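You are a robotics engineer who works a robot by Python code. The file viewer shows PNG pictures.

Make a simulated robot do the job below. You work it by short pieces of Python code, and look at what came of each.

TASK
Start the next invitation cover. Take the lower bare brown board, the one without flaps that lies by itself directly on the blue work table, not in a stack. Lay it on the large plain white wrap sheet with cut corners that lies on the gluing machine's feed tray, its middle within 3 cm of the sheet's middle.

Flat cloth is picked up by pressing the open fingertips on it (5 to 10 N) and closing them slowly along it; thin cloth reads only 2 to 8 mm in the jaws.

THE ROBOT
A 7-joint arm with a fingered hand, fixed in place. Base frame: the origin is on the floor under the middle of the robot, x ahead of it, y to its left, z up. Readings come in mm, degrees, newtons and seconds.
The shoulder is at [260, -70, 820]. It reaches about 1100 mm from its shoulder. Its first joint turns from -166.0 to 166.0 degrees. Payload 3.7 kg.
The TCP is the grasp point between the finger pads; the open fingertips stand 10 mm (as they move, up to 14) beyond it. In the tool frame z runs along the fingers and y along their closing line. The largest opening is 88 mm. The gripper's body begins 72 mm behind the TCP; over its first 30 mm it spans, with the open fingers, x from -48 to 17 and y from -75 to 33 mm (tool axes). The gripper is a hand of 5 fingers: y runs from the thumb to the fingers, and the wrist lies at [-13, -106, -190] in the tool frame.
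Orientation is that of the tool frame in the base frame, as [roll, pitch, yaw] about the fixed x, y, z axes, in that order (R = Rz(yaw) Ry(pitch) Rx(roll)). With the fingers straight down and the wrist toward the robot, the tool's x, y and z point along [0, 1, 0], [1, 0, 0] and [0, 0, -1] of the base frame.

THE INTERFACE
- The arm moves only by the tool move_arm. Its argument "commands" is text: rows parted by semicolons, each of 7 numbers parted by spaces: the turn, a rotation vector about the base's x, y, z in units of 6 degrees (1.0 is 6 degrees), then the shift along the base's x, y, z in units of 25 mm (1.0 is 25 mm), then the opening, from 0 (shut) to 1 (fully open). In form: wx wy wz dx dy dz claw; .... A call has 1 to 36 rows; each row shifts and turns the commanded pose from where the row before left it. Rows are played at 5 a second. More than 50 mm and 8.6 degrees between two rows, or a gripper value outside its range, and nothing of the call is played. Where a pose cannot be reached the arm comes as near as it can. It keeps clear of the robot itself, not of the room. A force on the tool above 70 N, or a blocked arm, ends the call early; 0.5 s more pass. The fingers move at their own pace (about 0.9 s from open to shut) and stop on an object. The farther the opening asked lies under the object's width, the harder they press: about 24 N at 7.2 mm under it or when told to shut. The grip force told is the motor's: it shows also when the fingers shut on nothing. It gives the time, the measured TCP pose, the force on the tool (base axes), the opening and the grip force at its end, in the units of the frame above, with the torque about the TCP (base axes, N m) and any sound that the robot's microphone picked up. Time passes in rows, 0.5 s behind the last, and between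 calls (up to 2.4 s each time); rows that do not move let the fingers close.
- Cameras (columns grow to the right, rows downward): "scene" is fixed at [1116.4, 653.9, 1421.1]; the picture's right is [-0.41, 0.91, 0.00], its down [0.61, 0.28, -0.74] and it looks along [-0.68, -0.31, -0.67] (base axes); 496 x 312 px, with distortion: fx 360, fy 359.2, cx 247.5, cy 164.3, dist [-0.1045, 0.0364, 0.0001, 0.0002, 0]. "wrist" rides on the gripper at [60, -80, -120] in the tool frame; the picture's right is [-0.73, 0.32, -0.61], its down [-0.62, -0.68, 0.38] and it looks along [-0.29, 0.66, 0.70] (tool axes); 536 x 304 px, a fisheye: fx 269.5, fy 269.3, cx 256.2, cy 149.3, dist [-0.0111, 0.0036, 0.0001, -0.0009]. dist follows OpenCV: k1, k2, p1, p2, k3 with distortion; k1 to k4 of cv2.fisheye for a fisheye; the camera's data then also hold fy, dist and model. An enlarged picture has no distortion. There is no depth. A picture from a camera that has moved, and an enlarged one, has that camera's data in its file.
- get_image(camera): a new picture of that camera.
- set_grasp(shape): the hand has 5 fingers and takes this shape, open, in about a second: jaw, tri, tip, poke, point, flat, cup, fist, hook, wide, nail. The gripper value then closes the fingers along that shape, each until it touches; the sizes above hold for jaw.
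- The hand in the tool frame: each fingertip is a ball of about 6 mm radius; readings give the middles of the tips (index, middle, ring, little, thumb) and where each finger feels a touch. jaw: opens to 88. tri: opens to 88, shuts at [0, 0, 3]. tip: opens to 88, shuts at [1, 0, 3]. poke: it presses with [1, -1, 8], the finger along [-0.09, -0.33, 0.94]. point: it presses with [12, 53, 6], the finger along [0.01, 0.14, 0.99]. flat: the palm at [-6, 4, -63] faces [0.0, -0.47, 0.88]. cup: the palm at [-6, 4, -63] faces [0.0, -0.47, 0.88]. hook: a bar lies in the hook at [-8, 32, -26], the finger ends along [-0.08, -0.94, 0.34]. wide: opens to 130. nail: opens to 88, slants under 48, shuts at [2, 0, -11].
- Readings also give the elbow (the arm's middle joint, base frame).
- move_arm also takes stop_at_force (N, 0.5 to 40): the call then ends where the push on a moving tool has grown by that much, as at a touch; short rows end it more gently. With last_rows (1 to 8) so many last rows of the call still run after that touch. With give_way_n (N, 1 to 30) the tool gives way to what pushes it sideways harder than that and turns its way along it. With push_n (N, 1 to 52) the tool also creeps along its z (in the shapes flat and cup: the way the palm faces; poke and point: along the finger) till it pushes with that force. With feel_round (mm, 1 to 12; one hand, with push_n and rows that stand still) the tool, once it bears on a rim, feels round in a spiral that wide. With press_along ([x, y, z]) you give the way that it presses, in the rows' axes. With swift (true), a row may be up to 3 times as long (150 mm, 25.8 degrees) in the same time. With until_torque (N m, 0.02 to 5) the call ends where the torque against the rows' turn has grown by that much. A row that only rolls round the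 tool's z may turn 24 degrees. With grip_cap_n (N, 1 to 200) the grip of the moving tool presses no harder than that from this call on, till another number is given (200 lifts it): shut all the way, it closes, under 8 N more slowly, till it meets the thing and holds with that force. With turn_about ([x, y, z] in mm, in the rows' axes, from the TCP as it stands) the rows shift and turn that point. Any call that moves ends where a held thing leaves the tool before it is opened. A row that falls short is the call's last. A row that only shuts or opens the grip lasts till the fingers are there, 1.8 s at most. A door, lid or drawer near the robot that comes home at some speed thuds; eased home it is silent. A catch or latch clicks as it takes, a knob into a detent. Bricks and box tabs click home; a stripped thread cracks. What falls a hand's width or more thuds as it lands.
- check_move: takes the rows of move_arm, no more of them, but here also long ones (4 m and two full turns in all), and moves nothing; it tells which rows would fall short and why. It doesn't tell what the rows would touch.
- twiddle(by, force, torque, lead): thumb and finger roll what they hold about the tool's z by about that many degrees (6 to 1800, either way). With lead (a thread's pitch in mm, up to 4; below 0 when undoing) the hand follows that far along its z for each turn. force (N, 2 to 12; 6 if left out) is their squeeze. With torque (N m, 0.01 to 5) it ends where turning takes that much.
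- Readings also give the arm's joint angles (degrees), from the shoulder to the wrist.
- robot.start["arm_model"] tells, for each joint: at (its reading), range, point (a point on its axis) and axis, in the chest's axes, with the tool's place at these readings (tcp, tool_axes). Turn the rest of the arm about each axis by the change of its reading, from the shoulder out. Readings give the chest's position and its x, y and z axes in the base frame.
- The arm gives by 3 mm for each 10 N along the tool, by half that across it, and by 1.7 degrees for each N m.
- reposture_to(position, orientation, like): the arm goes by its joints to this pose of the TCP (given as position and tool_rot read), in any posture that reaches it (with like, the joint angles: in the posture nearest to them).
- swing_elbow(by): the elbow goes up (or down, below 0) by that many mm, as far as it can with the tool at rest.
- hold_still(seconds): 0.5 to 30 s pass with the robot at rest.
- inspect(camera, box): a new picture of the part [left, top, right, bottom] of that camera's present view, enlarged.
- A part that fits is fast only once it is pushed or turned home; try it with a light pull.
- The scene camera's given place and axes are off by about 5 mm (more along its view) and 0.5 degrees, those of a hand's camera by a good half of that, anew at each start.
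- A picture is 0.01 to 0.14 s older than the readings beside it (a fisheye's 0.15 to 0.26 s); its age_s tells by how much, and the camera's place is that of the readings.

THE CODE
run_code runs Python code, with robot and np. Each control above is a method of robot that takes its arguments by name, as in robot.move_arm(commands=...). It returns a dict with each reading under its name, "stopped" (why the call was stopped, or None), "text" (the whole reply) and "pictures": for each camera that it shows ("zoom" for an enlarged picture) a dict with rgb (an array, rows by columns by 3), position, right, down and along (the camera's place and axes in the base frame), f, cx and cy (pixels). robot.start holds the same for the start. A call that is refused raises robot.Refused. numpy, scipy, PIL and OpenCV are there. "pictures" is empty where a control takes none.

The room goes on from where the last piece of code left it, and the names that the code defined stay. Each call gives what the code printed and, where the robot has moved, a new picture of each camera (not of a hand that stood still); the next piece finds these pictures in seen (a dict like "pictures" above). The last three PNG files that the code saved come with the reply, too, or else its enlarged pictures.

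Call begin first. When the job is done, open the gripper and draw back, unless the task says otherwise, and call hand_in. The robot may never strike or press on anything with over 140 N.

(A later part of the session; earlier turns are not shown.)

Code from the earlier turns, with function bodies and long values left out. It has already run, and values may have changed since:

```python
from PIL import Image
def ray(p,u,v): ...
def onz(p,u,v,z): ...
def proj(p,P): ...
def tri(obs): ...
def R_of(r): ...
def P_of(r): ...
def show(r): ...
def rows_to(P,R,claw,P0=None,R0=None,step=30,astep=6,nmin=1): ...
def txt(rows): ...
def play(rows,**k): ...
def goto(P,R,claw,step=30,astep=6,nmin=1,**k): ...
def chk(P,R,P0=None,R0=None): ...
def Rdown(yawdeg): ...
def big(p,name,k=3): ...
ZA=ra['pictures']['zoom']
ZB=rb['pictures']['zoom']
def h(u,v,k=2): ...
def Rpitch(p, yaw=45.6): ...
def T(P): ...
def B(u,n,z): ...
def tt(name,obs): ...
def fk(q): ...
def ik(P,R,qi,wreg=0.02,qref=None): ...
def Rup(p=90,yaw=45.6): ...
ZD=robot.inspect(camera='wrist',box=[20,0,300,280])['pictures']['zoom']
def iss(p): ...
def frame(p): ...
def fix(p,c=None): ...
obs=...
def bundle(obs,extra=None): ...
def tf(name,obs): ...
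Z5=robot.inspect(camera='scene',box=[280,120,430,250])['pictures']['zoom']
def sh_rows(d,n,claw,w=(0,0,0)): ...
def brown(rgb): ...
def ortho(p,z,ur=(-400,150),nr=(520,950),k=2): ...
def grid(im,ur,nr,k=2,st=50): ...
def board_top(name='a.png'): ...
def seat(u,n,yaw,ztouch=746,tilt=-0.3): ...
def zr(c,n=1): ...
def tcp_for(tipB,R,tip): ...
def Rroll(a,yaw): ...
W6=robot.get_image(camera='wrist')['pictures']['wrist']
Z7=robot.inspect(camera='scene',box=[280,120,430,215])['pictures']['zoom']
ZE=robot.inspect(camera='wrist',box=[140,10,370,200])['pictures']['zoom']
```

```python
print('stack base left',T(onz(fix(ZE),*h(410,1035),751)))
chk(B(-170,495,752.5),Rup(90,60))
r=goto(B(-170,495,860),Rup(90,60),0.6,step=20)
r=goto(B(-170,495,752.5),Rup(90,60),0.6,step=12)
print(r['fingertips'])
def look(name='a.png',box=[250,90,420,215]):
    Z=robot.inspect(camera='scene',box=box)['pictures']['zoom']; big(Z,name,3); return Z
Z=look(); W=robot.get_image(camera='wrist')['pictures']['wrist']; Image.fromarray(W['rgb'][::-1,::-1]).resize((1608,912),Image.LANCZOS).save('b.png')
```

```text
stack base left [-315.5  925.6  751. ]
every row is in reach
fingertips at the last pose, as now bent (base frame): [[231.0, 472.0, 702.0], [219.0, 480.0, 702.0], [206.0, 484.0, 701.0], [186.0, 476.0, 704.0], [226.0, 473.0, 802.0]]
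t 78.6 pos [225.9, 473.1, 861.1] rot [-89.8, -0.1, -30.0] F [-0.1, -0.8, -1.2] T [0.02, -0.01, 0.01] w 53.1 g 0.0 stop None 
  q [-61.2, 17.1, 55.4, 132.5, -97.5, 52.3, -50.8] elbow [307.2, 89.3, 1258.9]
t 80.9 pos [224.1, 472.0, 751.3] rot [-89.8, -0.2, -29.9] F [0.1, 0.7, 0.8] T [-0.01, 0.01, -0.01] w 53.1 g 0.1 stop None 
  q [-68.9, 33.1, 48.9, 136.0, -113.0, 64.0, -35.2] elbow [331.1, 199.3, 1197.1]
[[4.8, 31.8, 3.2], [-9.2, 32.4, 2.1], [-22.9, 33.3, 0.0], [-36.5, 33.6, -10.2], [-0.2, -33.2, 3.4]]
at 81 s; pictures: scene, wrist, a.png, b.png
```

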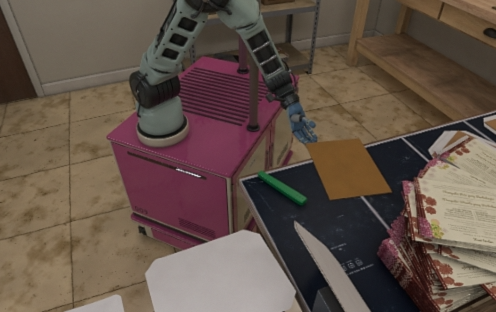

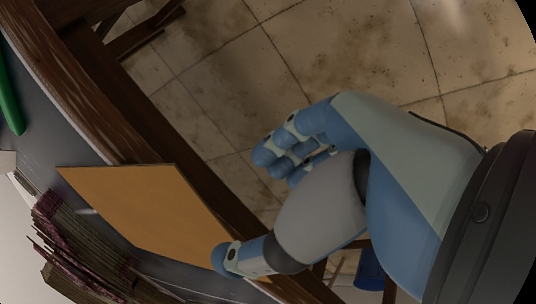

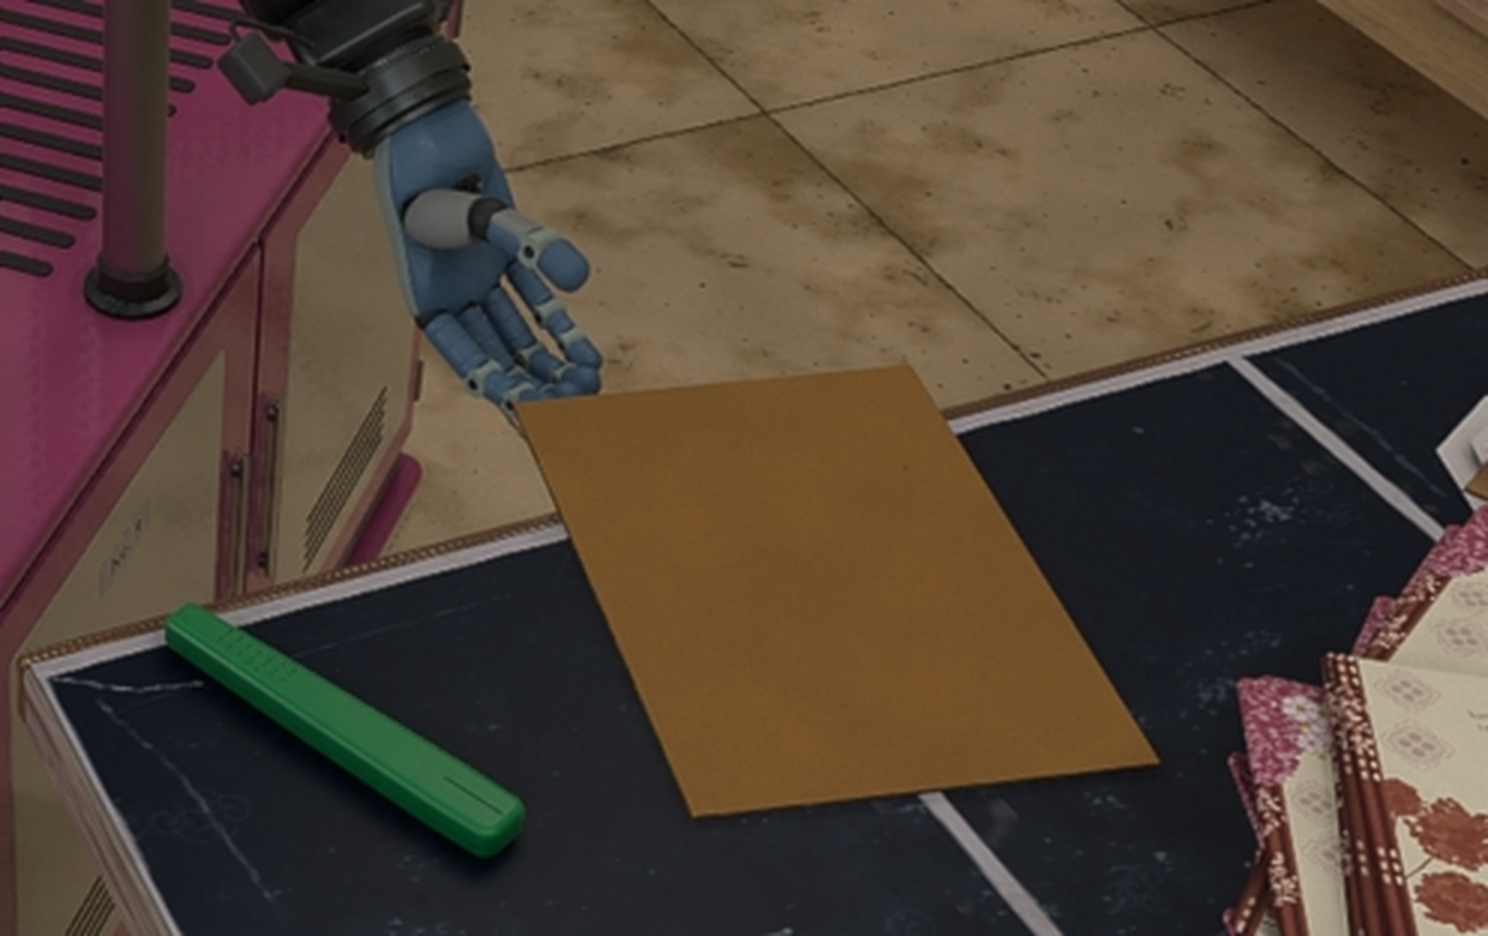

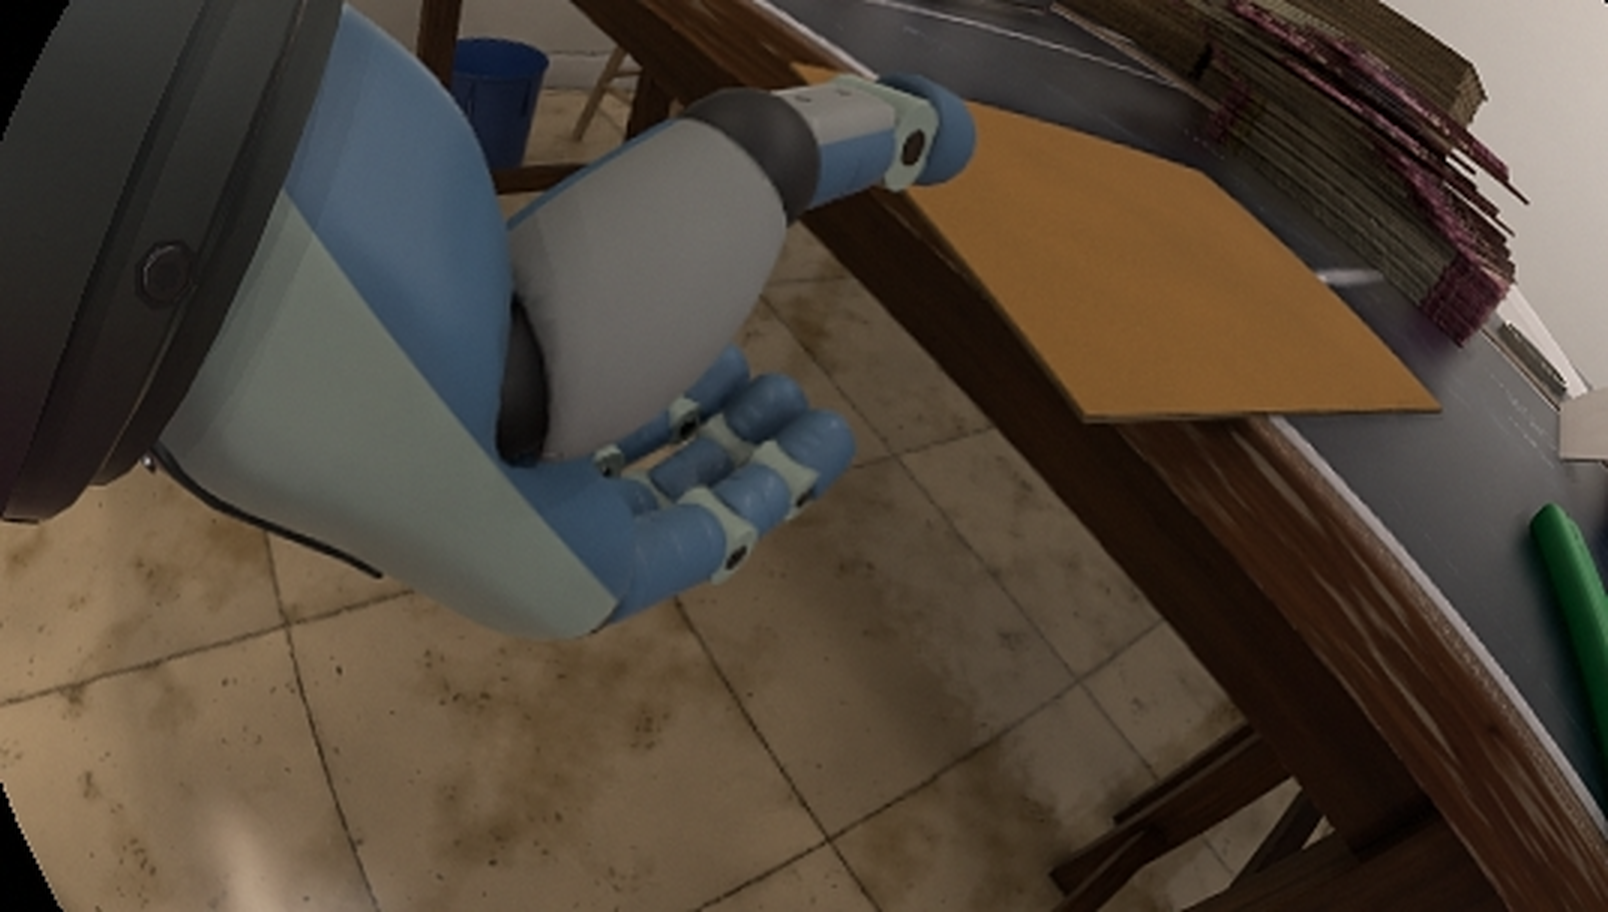

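```python
print(T(tri([(fix(W),535-(1085+.5)/3+.5,303-(416+.5)/3+.5),(fix(Z),*h(515,403,3))])[0]))
G=B(-146,561,752.5); Rg=Rup(90,83)
chk(G,Rg)
r=goto(B(-155,535,752.5),Rup(90,72),0.6,step=5,astep=3,stop_at_force=4)
if not r['stopped']: r=goto(G,Rg,0.6,step=4,astep=3,stop_at_force=4)
print(T(P_of(r)),r.get('touch'))
def wlook(name='b.png'):
    W=robot.get_image(camera='wrist')['pictures']['wrist']; Image.fromarray(W['rgb'][::-1,::-1]).resize((1608,912),Image.LANCZOS).save(name); return W
def hf(u,v): return (535-(u+.5)/3+.5,303-(v+.5)/3+.5)
Z=look(); W=wlook()
```

```text
[-130.4  528.2  754.2]
every row is in reach
fingertips at the last pose, as now bent (base frame): [[293.0, 506.0, 720.0], [279.0, 508.0, 719.0], [265.0, 506.0, 719.0], [251.0, 498.0, 718.0], [288.0, 506.0, 785.0]]
t 83.1 pos [263.6, 489.8, 752.0] rot [-90.2, 0.3, -17.7] F [-0.4, -0.1, 0.1] T [0.01, -0.03, 0.03] w 53.1 g 0.1 stop None 
  q [-57.5, 31.3, 49.4, 138.8, -130.6, 52.7, -37.7] elbow [378.3, 168.6, 1202.6]
t 84.9 pos [286.2, 504.0, 752.4] rot [-90.0, -0.3, -7.5] F [-0.3, 0.0, 0.1] T [-0.01, -0.01, -0.02] w 53.1 g 0.1 stop None 
  q [-48.9, 31.5, 49.8, 139.0, -145.9, 44.1, -39.3] elbow [409.6, 149.7, 1201.0]
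[-147.7  560.4  752.4] None
at 85 s; pictures: scene, wrist, a.png, b.png
```

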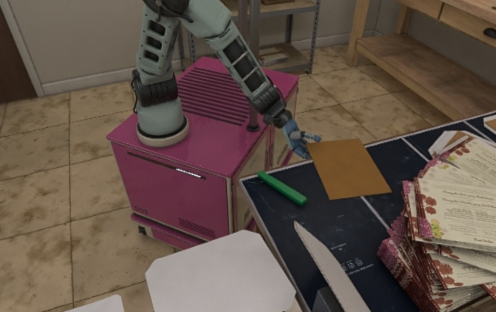

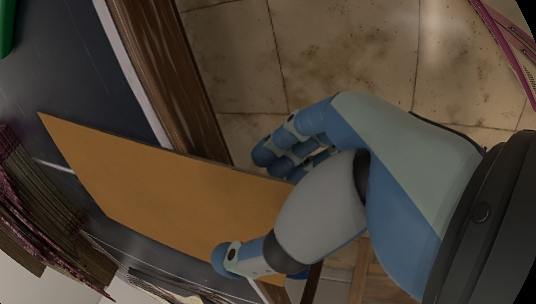

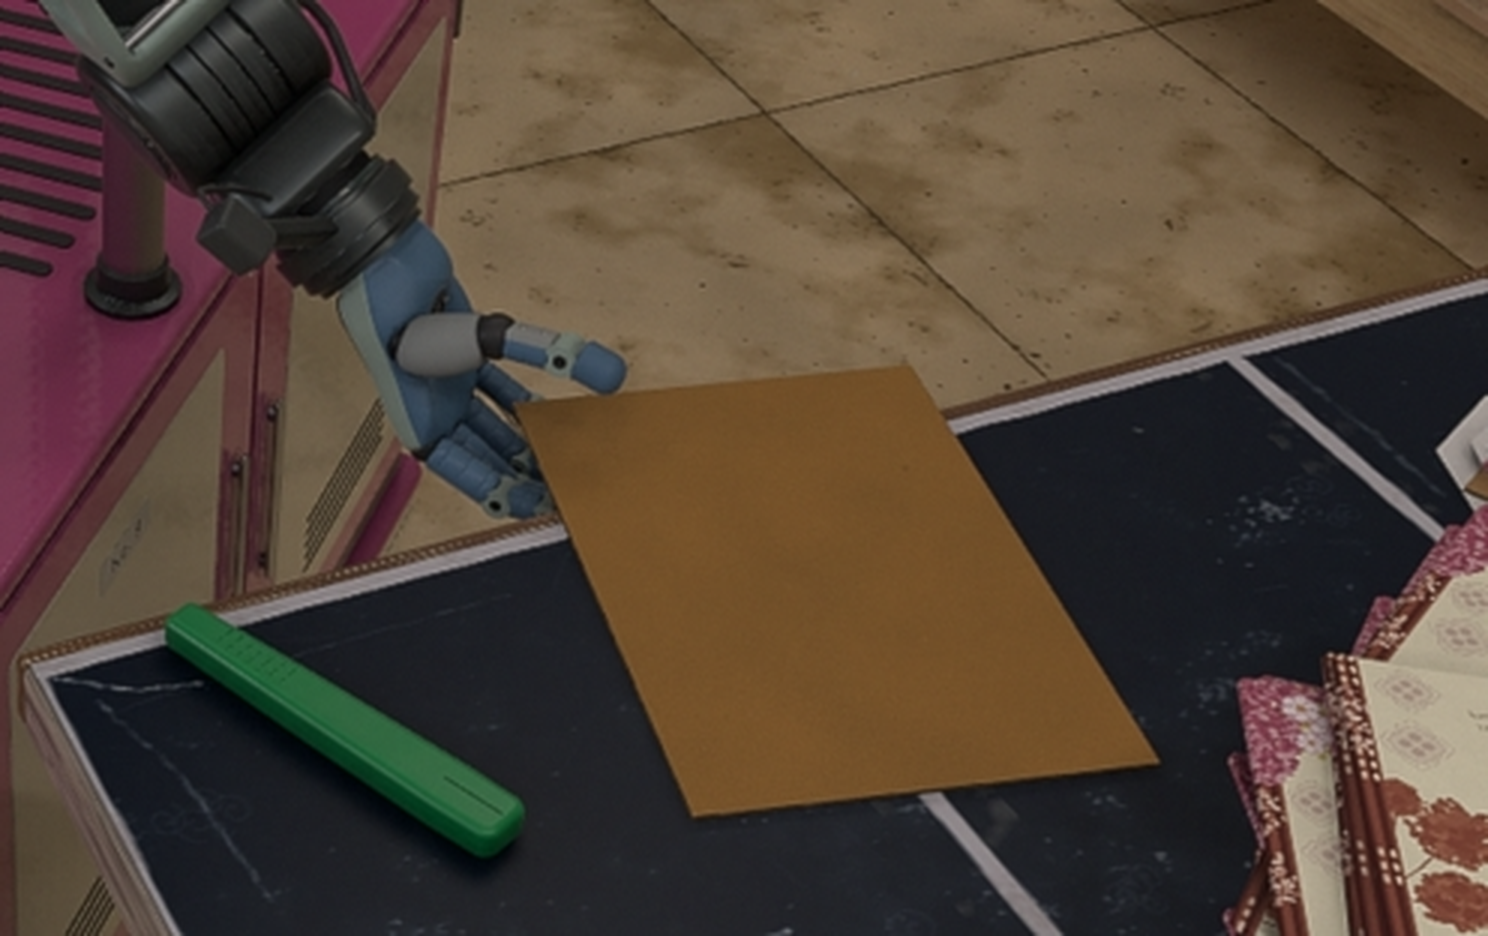

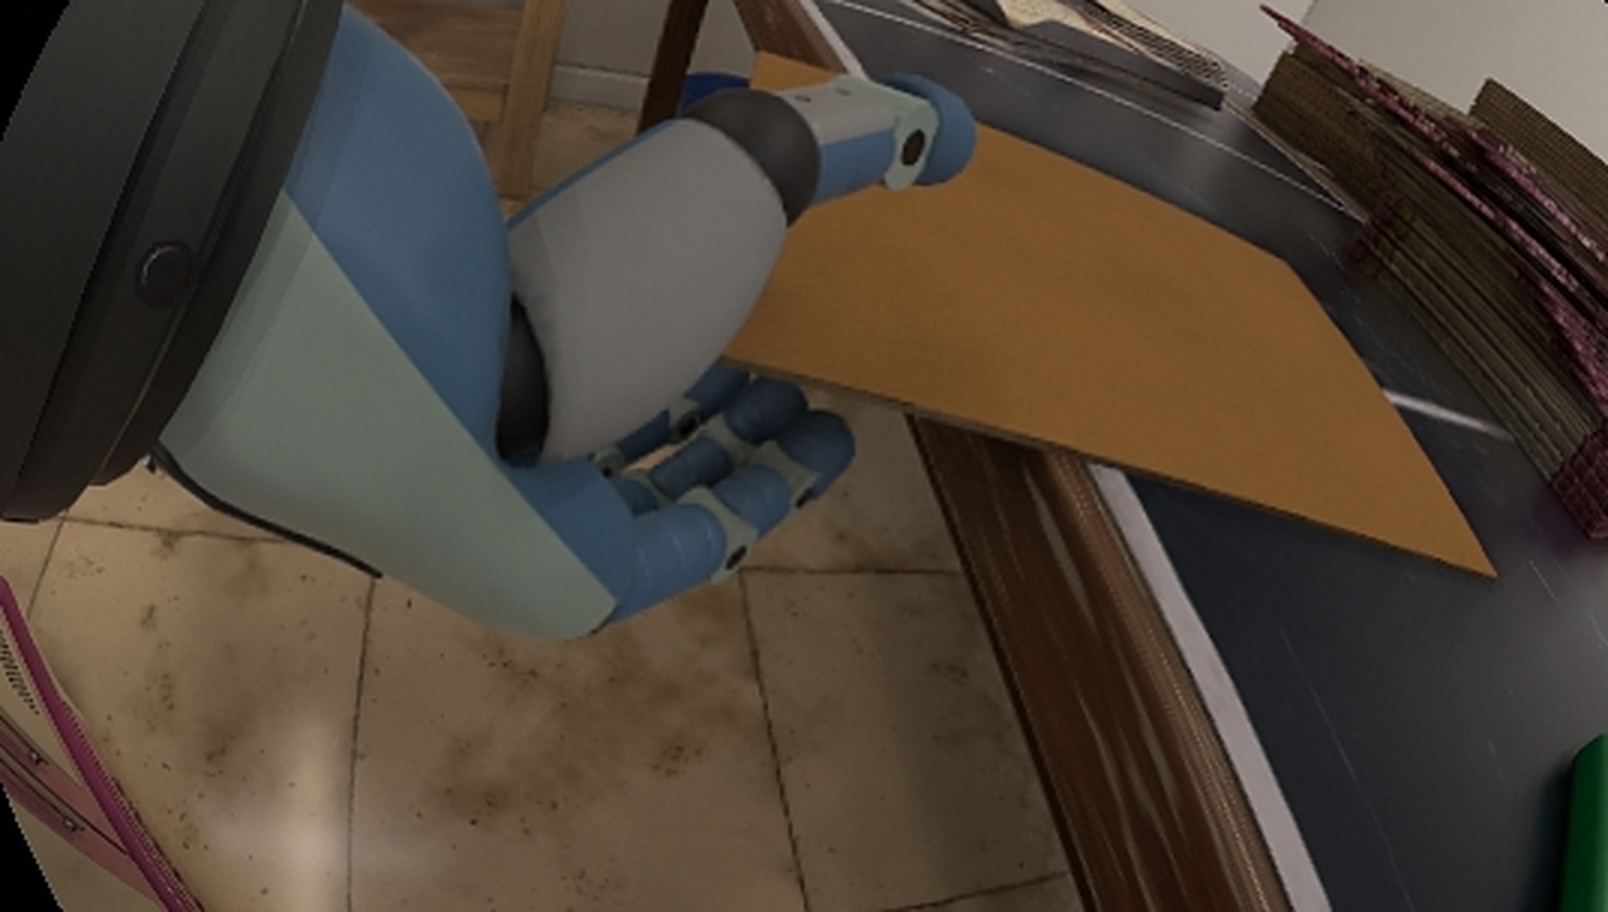

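```python
rows=[[0,0,0,0,0,0,c] for c in (0.5,0.4,0.3,0.22,0.15,0.1,0.05,0,0,0)]
r=play(rows); print(r['text'])
Z=look(); W=wlook()
```

```text
t 89.1 pos [285.9, 503.8, 752.3] rot [-90.0, -0.3, -7.3] F [-1.2, -0.1, 1.2] T [-0.03, -0.02, -0.02] w 5.5 g 23.9 stop None 
  q [-48.9, 31.5, 49.8, 139.0, -145.8, 44.1, -39.3] elbow [409.7, 153.5, 1203.0]
time: 89.1
position: [285.9, 503.8, 752.3]
tool_rot: [-90.0, -0.3, -7.3]
contact_force: [-1.2, -0.1, 1.2]
mean force: [-0.21, -0.07, 0.43]
ft_torque: [-0.03, -0.02, -0.02]
width: 5.5
grip_force: 23.9
shape: jaw
fingertips: [[8.8, 5.7, 2.2], [-9.7, 6.7, 1.5], [-22.0, 8.1, 0.1], [-34.2, 7.4, -10.2], [2.1, -3.0, 0.4]]
touch: [[8.8, 2.5, 1.9], [-10.1, 3.0, 2.9], [-22.7, 4.7, 0.2], -, [2.7, 1.4, 0.0]]
joint angles: [-48.9, 31.5, 49.8, 139.0, -145.8, 44.1, -39.3]
elbow: [409.7, 153.5, 1203.0]
joints allow a turn about the tool's z of: [90.0, -130.0]
chest position: [259.4, -0.1, 819.1]
chest axes: [[1.0, 0.0, -0.0008], [0.0, 1.0, -0.0005], [0.0008, 0.0005, 1.0]]
at 89 s; pictures: scene, wrist, a.png, b.png
```

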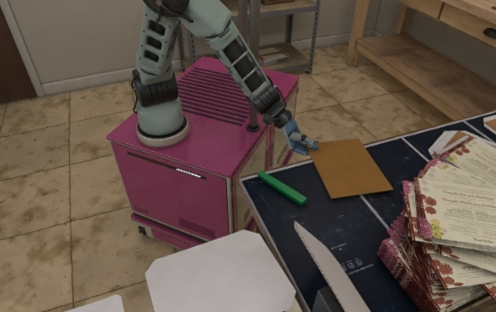

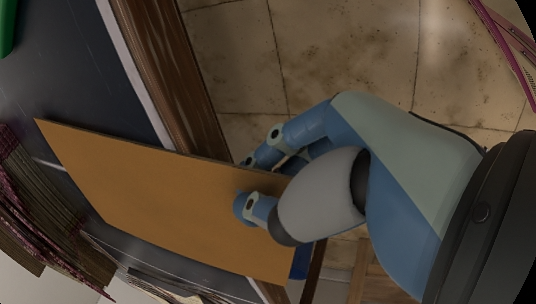

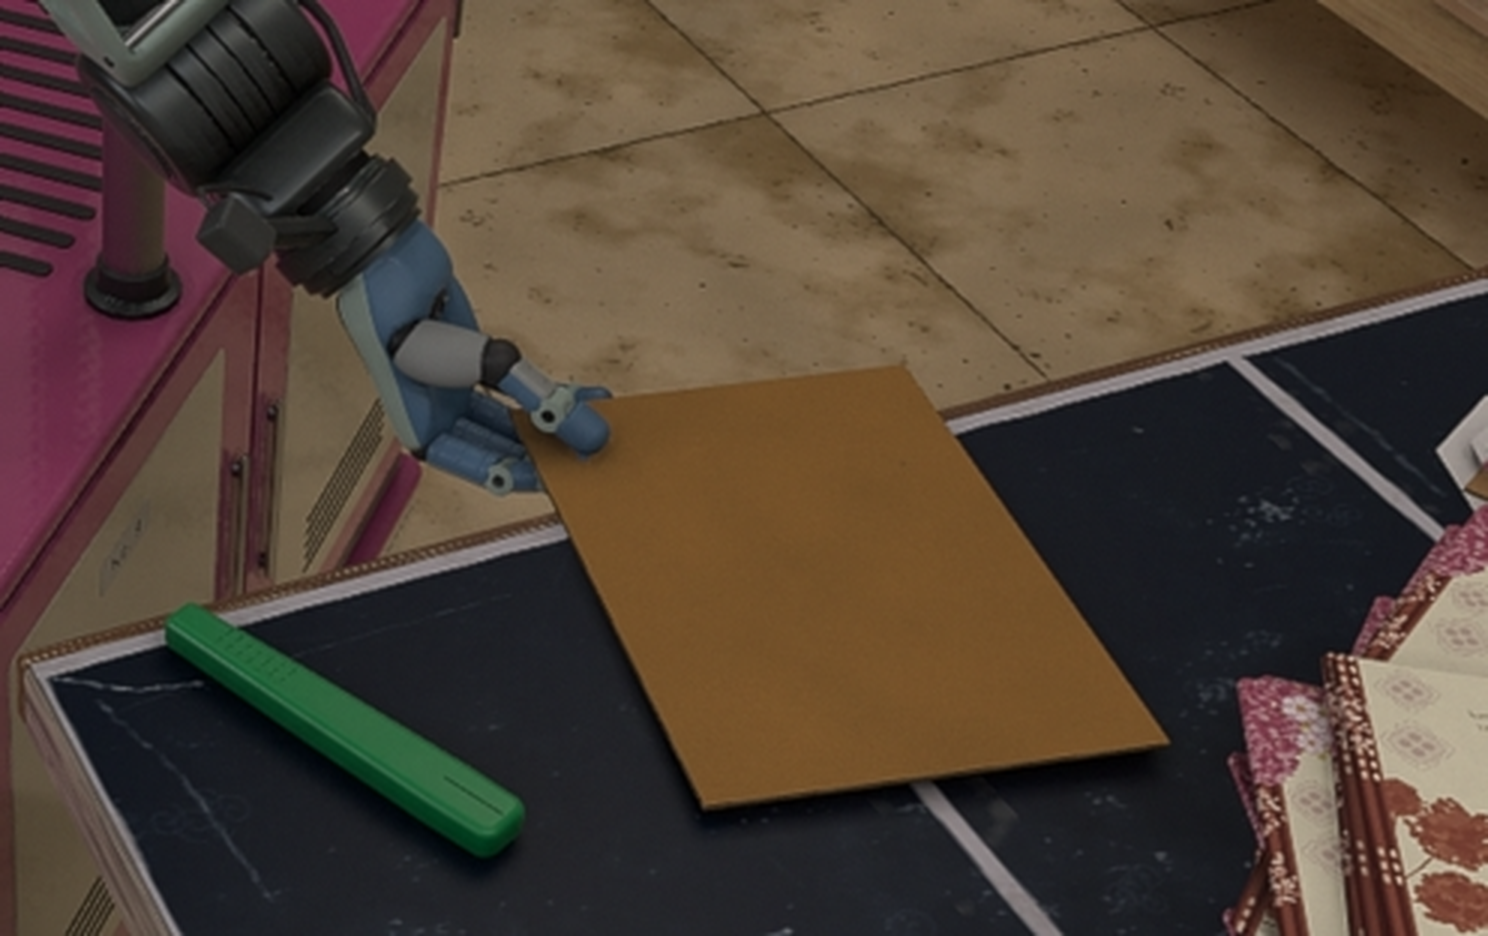

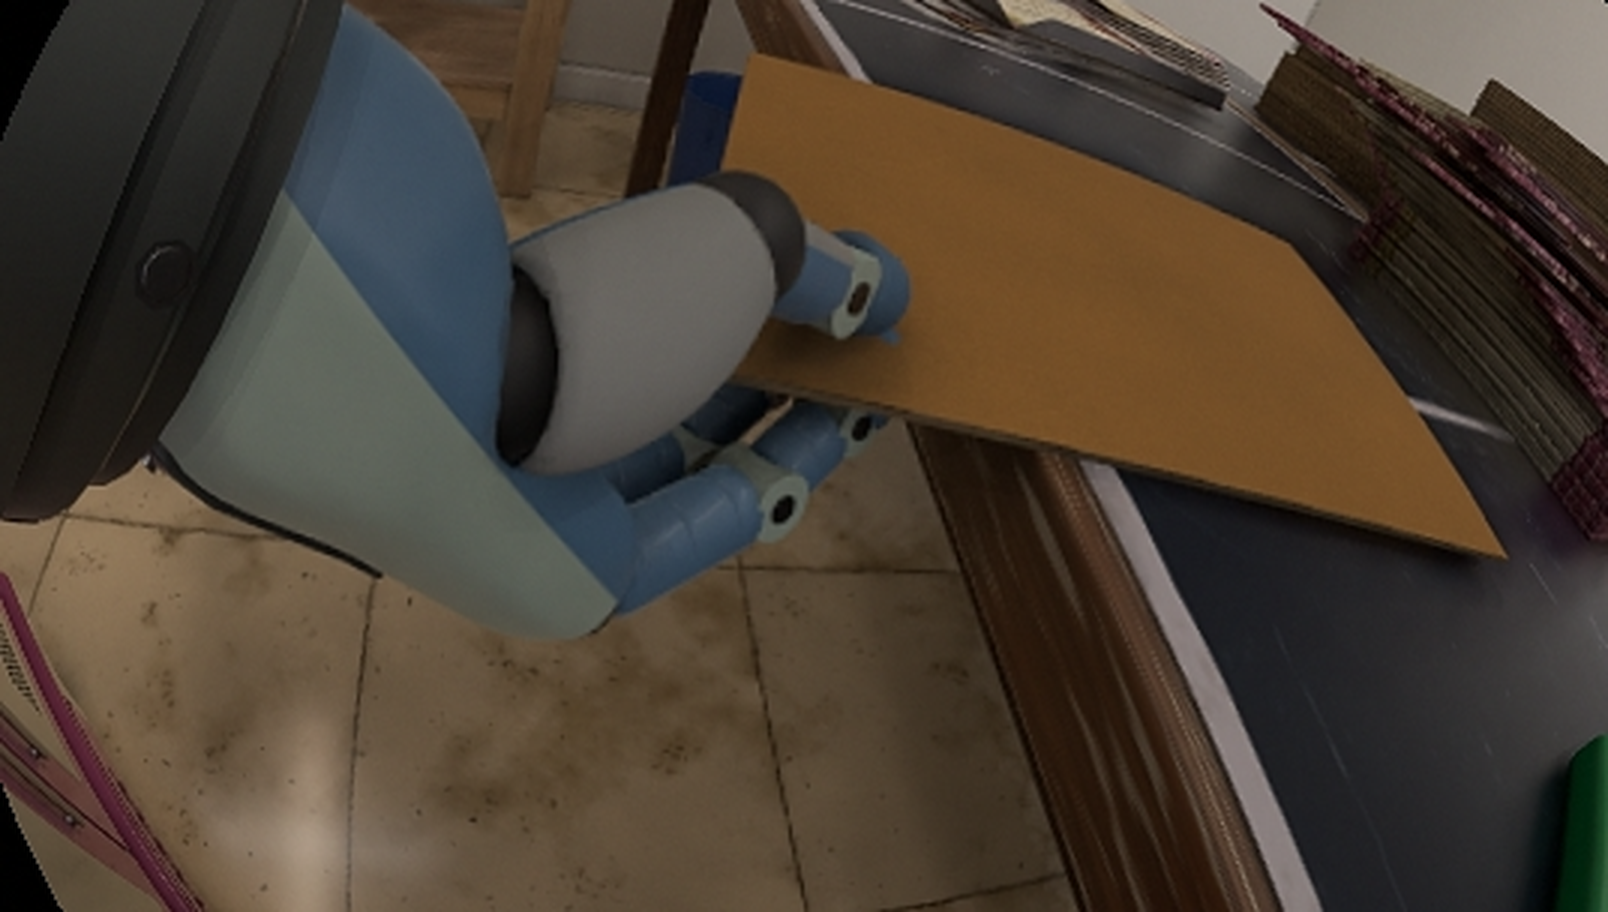

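```python
r=goto(B(-147,560,765),Rup(90,83),0,step=3)
if not r['stopped']: r=goto(B(-205,560,765),Rup(90,64),0,step=6,astep=2.5)
print(r.get('touch'))
Z=look(); W=wlook()
```

```text
t 90.4 pos [286.1, 503.5, 764.8] rot [-89.8, 0.0, -7.0] F [-0.6, 0.1, -0.2] T [-0.02, -0.04, -0.01] w 6.0 g 23.8 stop None 
  q [-47.7, 29.5, 50.7, 139.0, -145.7, 42.0, -39.1] elbow [408.0, 139.1, 1212.9]
t 93.0 pos [246.3, 542.3, 764.4] rot [-90.2, 0.3, -25.9] F [-0.5, -0.3, -0.3] T [-0.04, -0.04, 0.07] w 6.3 g 23.2 stop None 
  q [-65.2, 33.9, 46.6, 128.1, -116.9, 55.2, -43.7] elbow [351.3, 199.4, 1191.2]
[[2.3, 3.8, 2.3], [-9.4, 2.9, 2.0], [-22.5, 1.6, 0.2], None, [-0.1, 1.8, 0.1]]
at 93 s; pictures: scene, wrist, a.png, b.png
```

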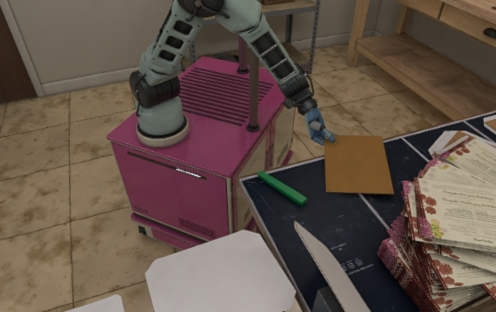

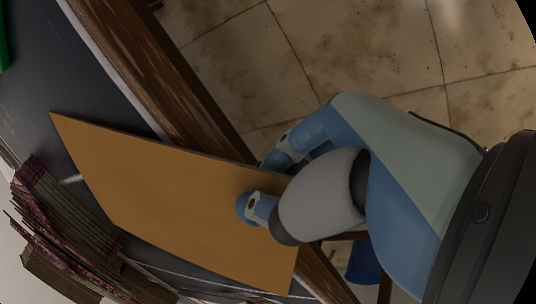

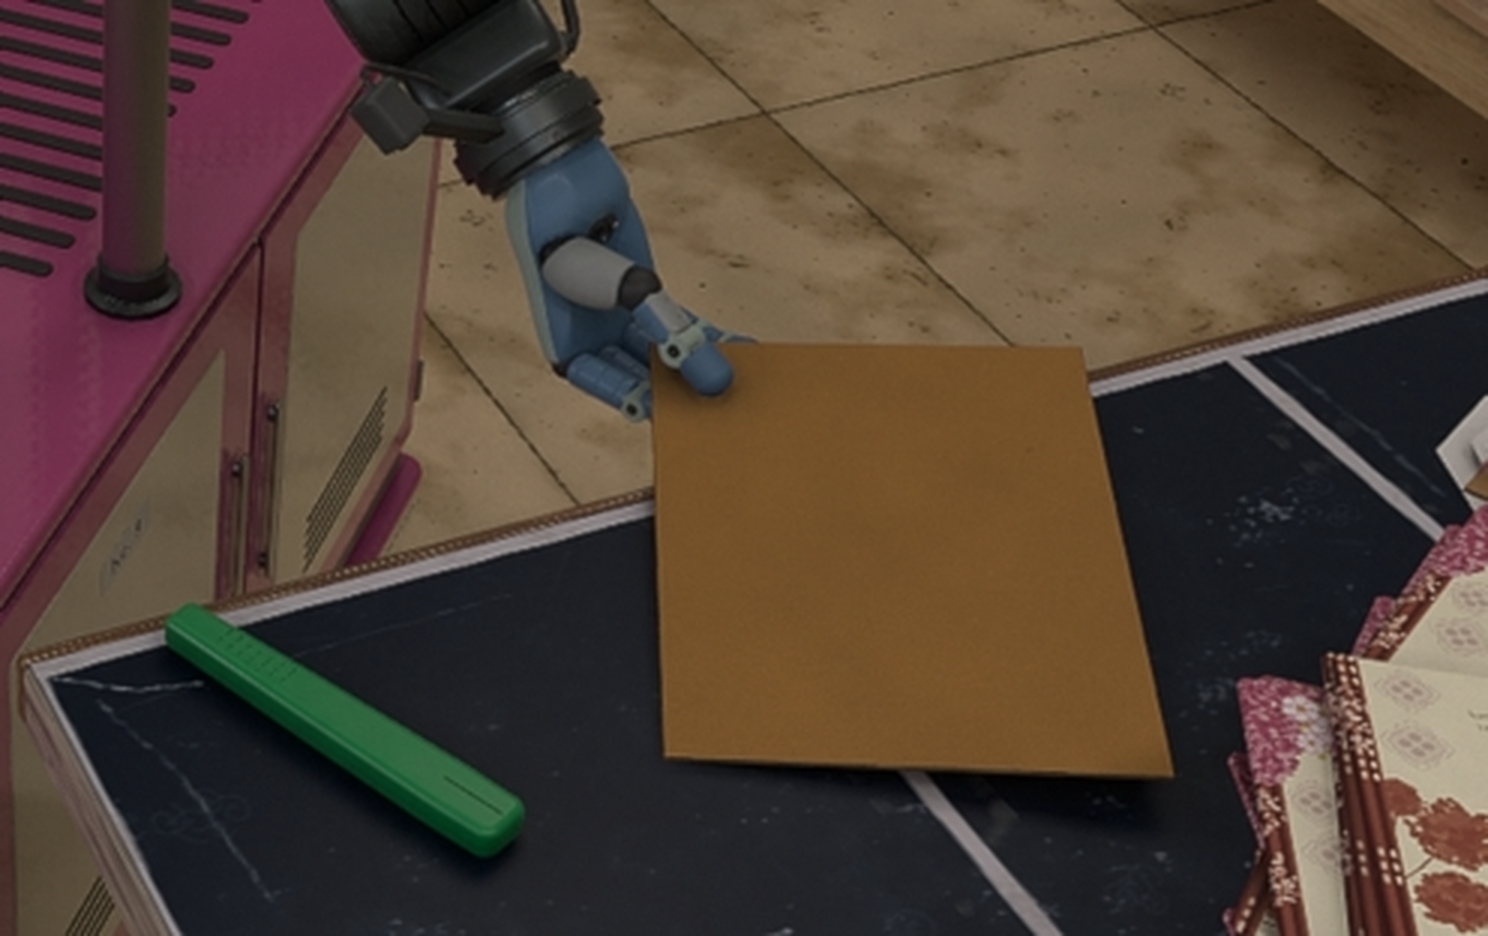

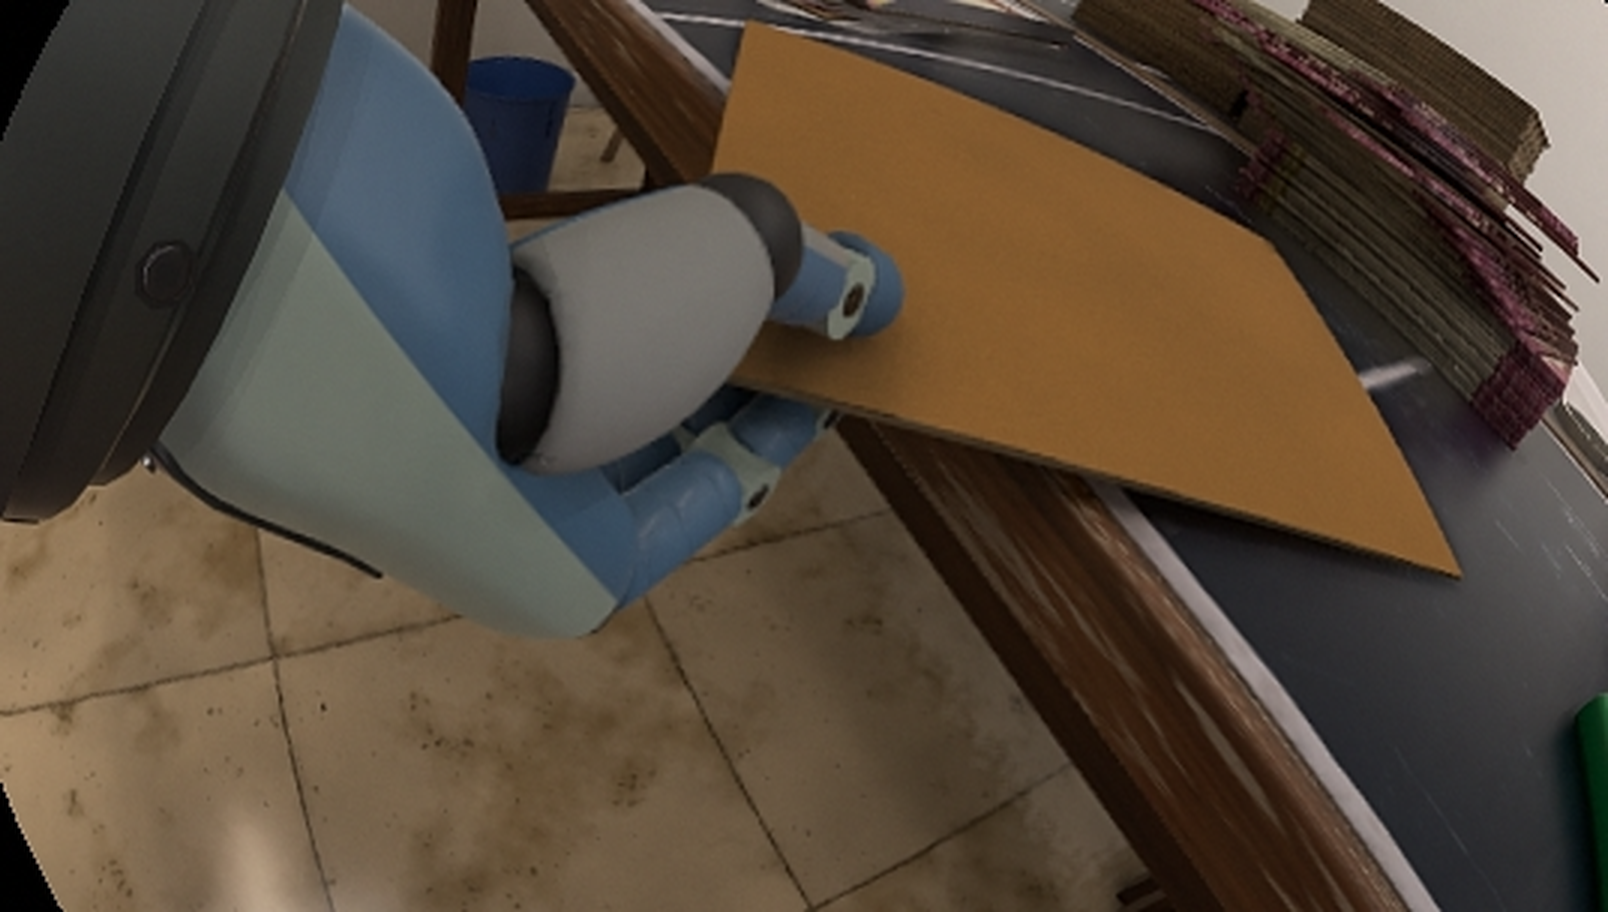

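```python
chk(B(-268,560,765),Rup(90,8))
r=goto(B(-268,560,765),Rup(90,8),0,step=6,astep=2.5)
print(r.get('touch'),r['fingertips'])
Z=look(); W=wlook()
```

```text
every row is in reach
fingertips at the last pose, as now bent (base frame): [[203.0, 587.0, 758.0], [201.0, 599.0, 758.0], [197.0, 612.0, 759.0], [185.0, 623.0, 758.0], [200.0, 589.0, 767.0]]
t 98.1 pos [200.5, 590.6, 763.4] rot [-89.8, -0.2, -81.9] F [0.3, -0.6, 0.6] T [-0.01, 0.03, 0.02] w 3.1 g 24.3 stop None 
  q [-86.8, 51.7, 39.1, 87.6, -75.7, 93.9, -39.0] elbow [256.4, 318.0, 1085.8]
[[4.3, 3.2, 3.2], [-8.4, 3.0, 2.4], [-23.0, 1.3, -0.3], None, [0.8, 1.0, 1.3]] [[5.2, 6.0, 3.3], [-9.0, 6.3, 2.5], [-23.0, 6.3, 0.1], [-35.7, 6.0, -10.4], [0.8, -2.6, 1.5]]
at 98 s; pictures: scene, wrist, a.png, b.png
```

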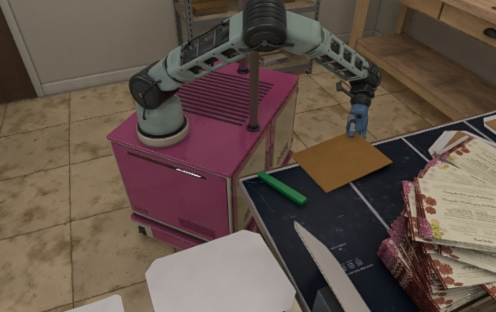

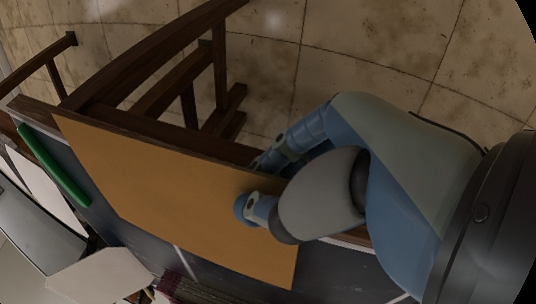

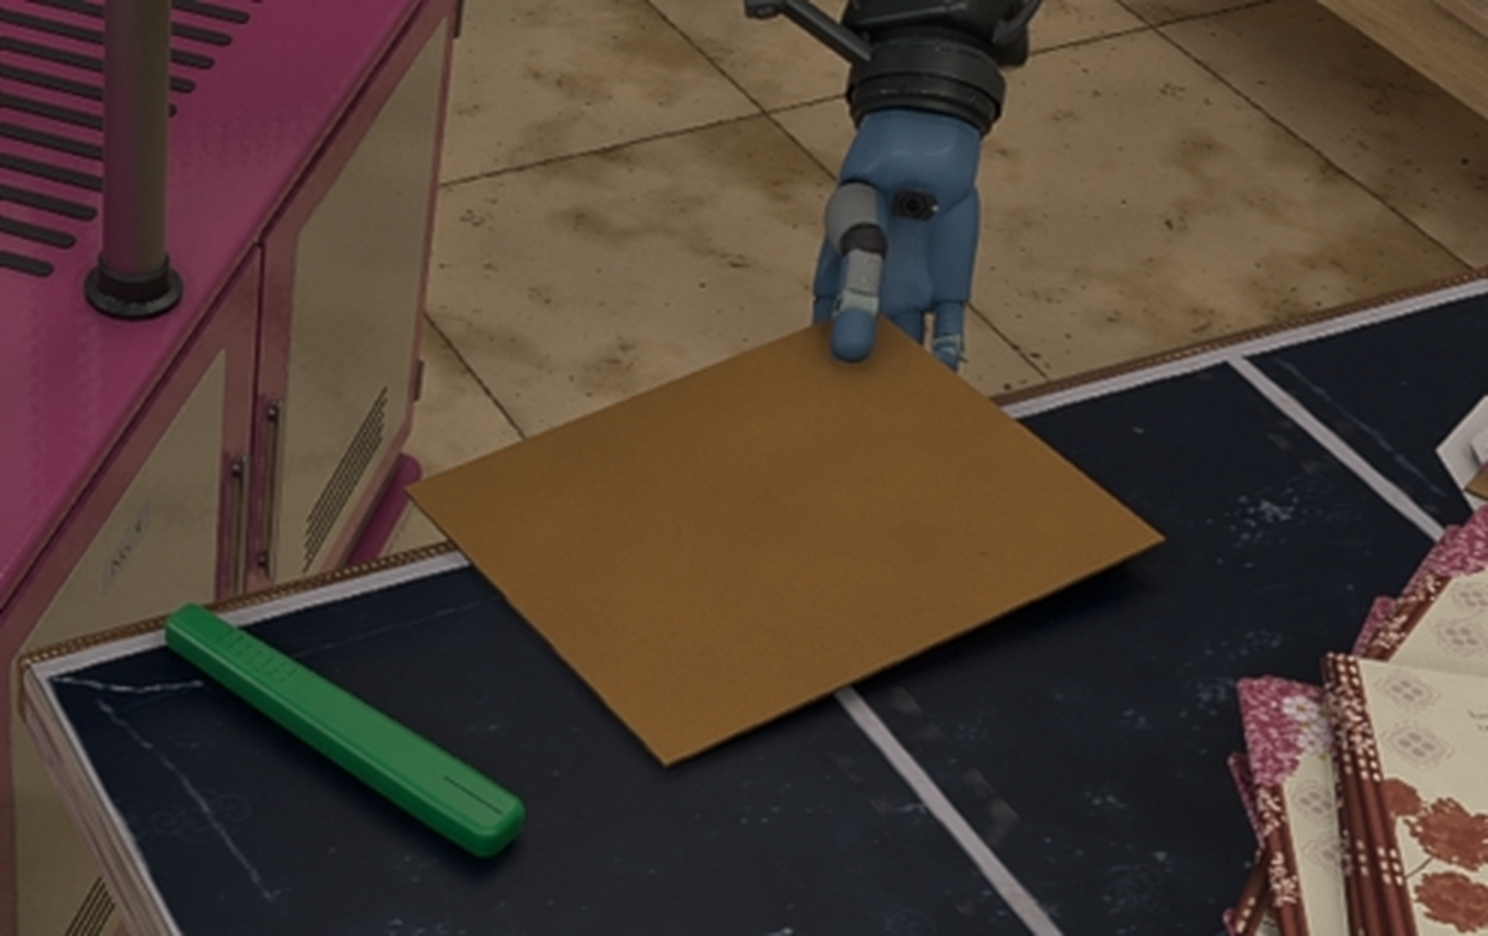

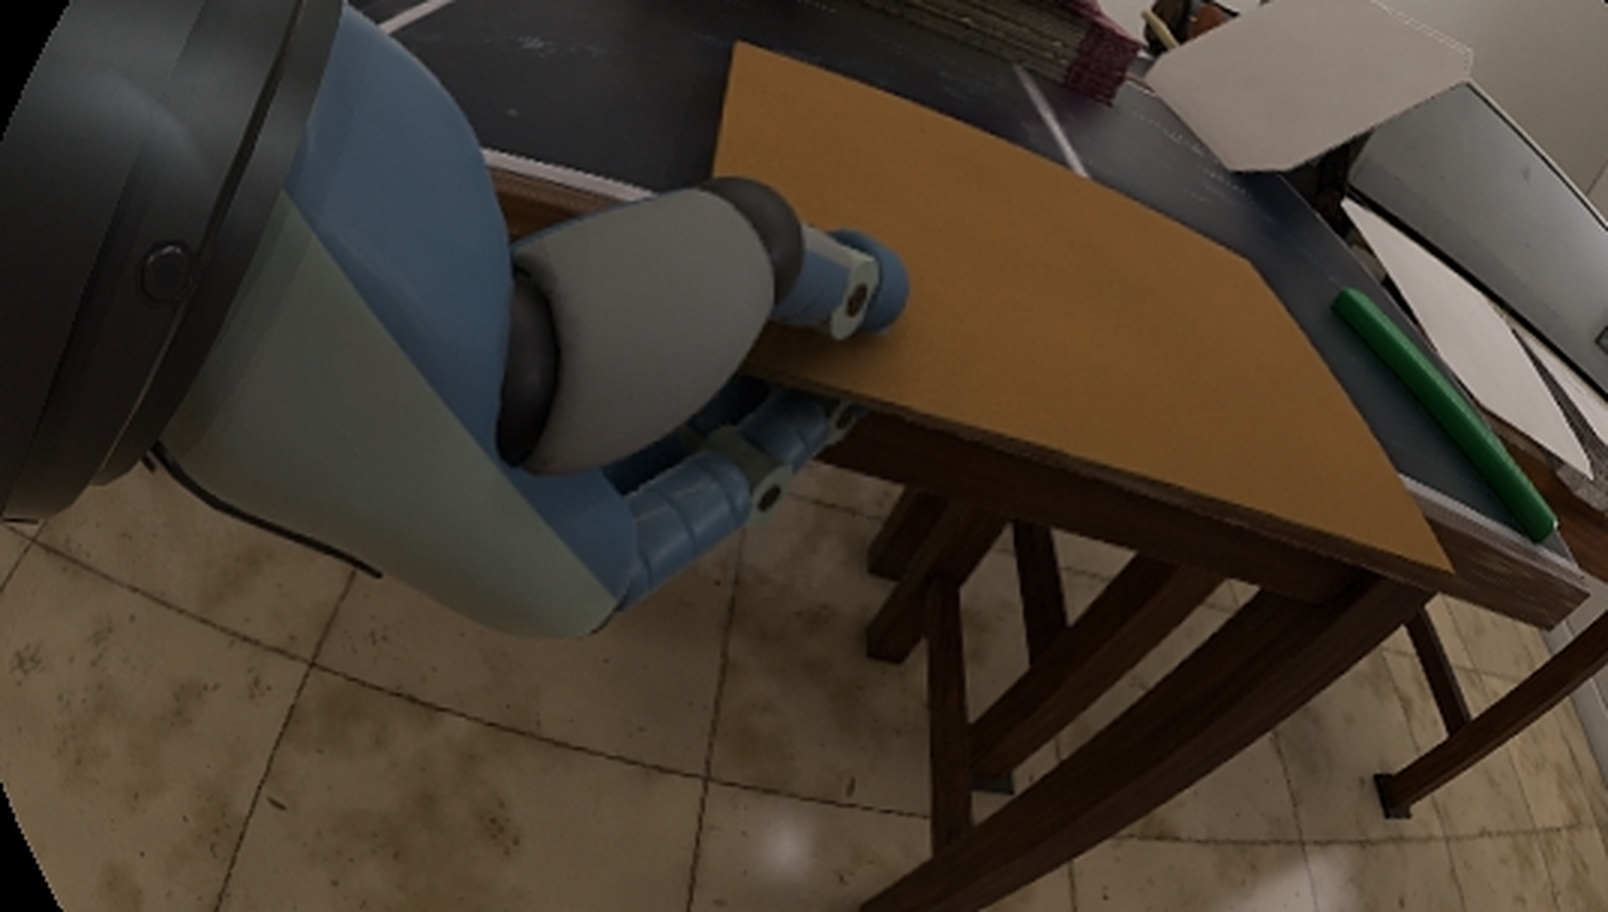

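```python
a=tf('nr',[(Z,*h(403,490,3)),(W,*hf(1452,571))])
b=tf('fr',[(Z,*h(667,766,3)),(W,*hf(1250,260))])
c=tf('fl',[(Z,*h(1166,539,3)),(W,*hf(735,41))])
print('nl',T(a+c-b),'centre',T((a+c)/2),np.linalg.norm(a-b),np.linalg.norm(b-c))
```

```text
nr [-64.1 560.9 753.2] [1.0, 1.0]
fr [-81.9 730.1 755.1] [0.1, 0.1]
fl [-312.1  705.6  767.4] [0.1, 0.1]
nl [-294.3  536.3  765.5] centre [-188.1  633.2  760.3] 170.21225535730312 231.83646003336537
at 98 s; pictures: none, as the robot has not moved
```

```python
r=goto(B(-268,560,754),Rup(90,6),0,step=2,astep=1)
r=play([[0,0,0,0,0,0,c] for c in (0.04,0.08,0.13,0.2,0.3,0.45,0.6,0.6)])
print(r.get('touch'))
rect=board_top()
W=wlook()
```

```text
t 99.3 pos [199.9, 587.5, 754.4] rot [-89.8, 0.0, -84.0] F [-1.1, 0.3, -1.4] T [-0.06, 0.03, 0.03] w 3.5 g 24.0 stop None 
  q [-87.3, 52.7, 38.6, 86.8, -74.8, 94.6, -37.4] elbow [248.6, 320.1, 1075.6]
t 102.5 pos [199.8, 587.5, 754.6] rot [-89.6, 0.0, -83.9] F [-0.2, 0.2, 0.3] T [0.0, 0.0, -0.02] w 50.8 g 0.0 stop None 
  q [-87.3, 52.7, 38.6, 86.8, -74.8, 94.6, -37.4] elbow [248.6, 320.1, 1075.6]
None
rect [-183.3  624.4] [230.9 169.2] 3.6 [[-303.83685302734375, 701.5247192382812], [-293.10296630859375, 532.7101440429688], [-62.67901611328125, 547.3613891601562], [-73.41290283203125, 716.1759643554688]]
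at 103 s; pictures: scene, wrist, a.png, b.png
```

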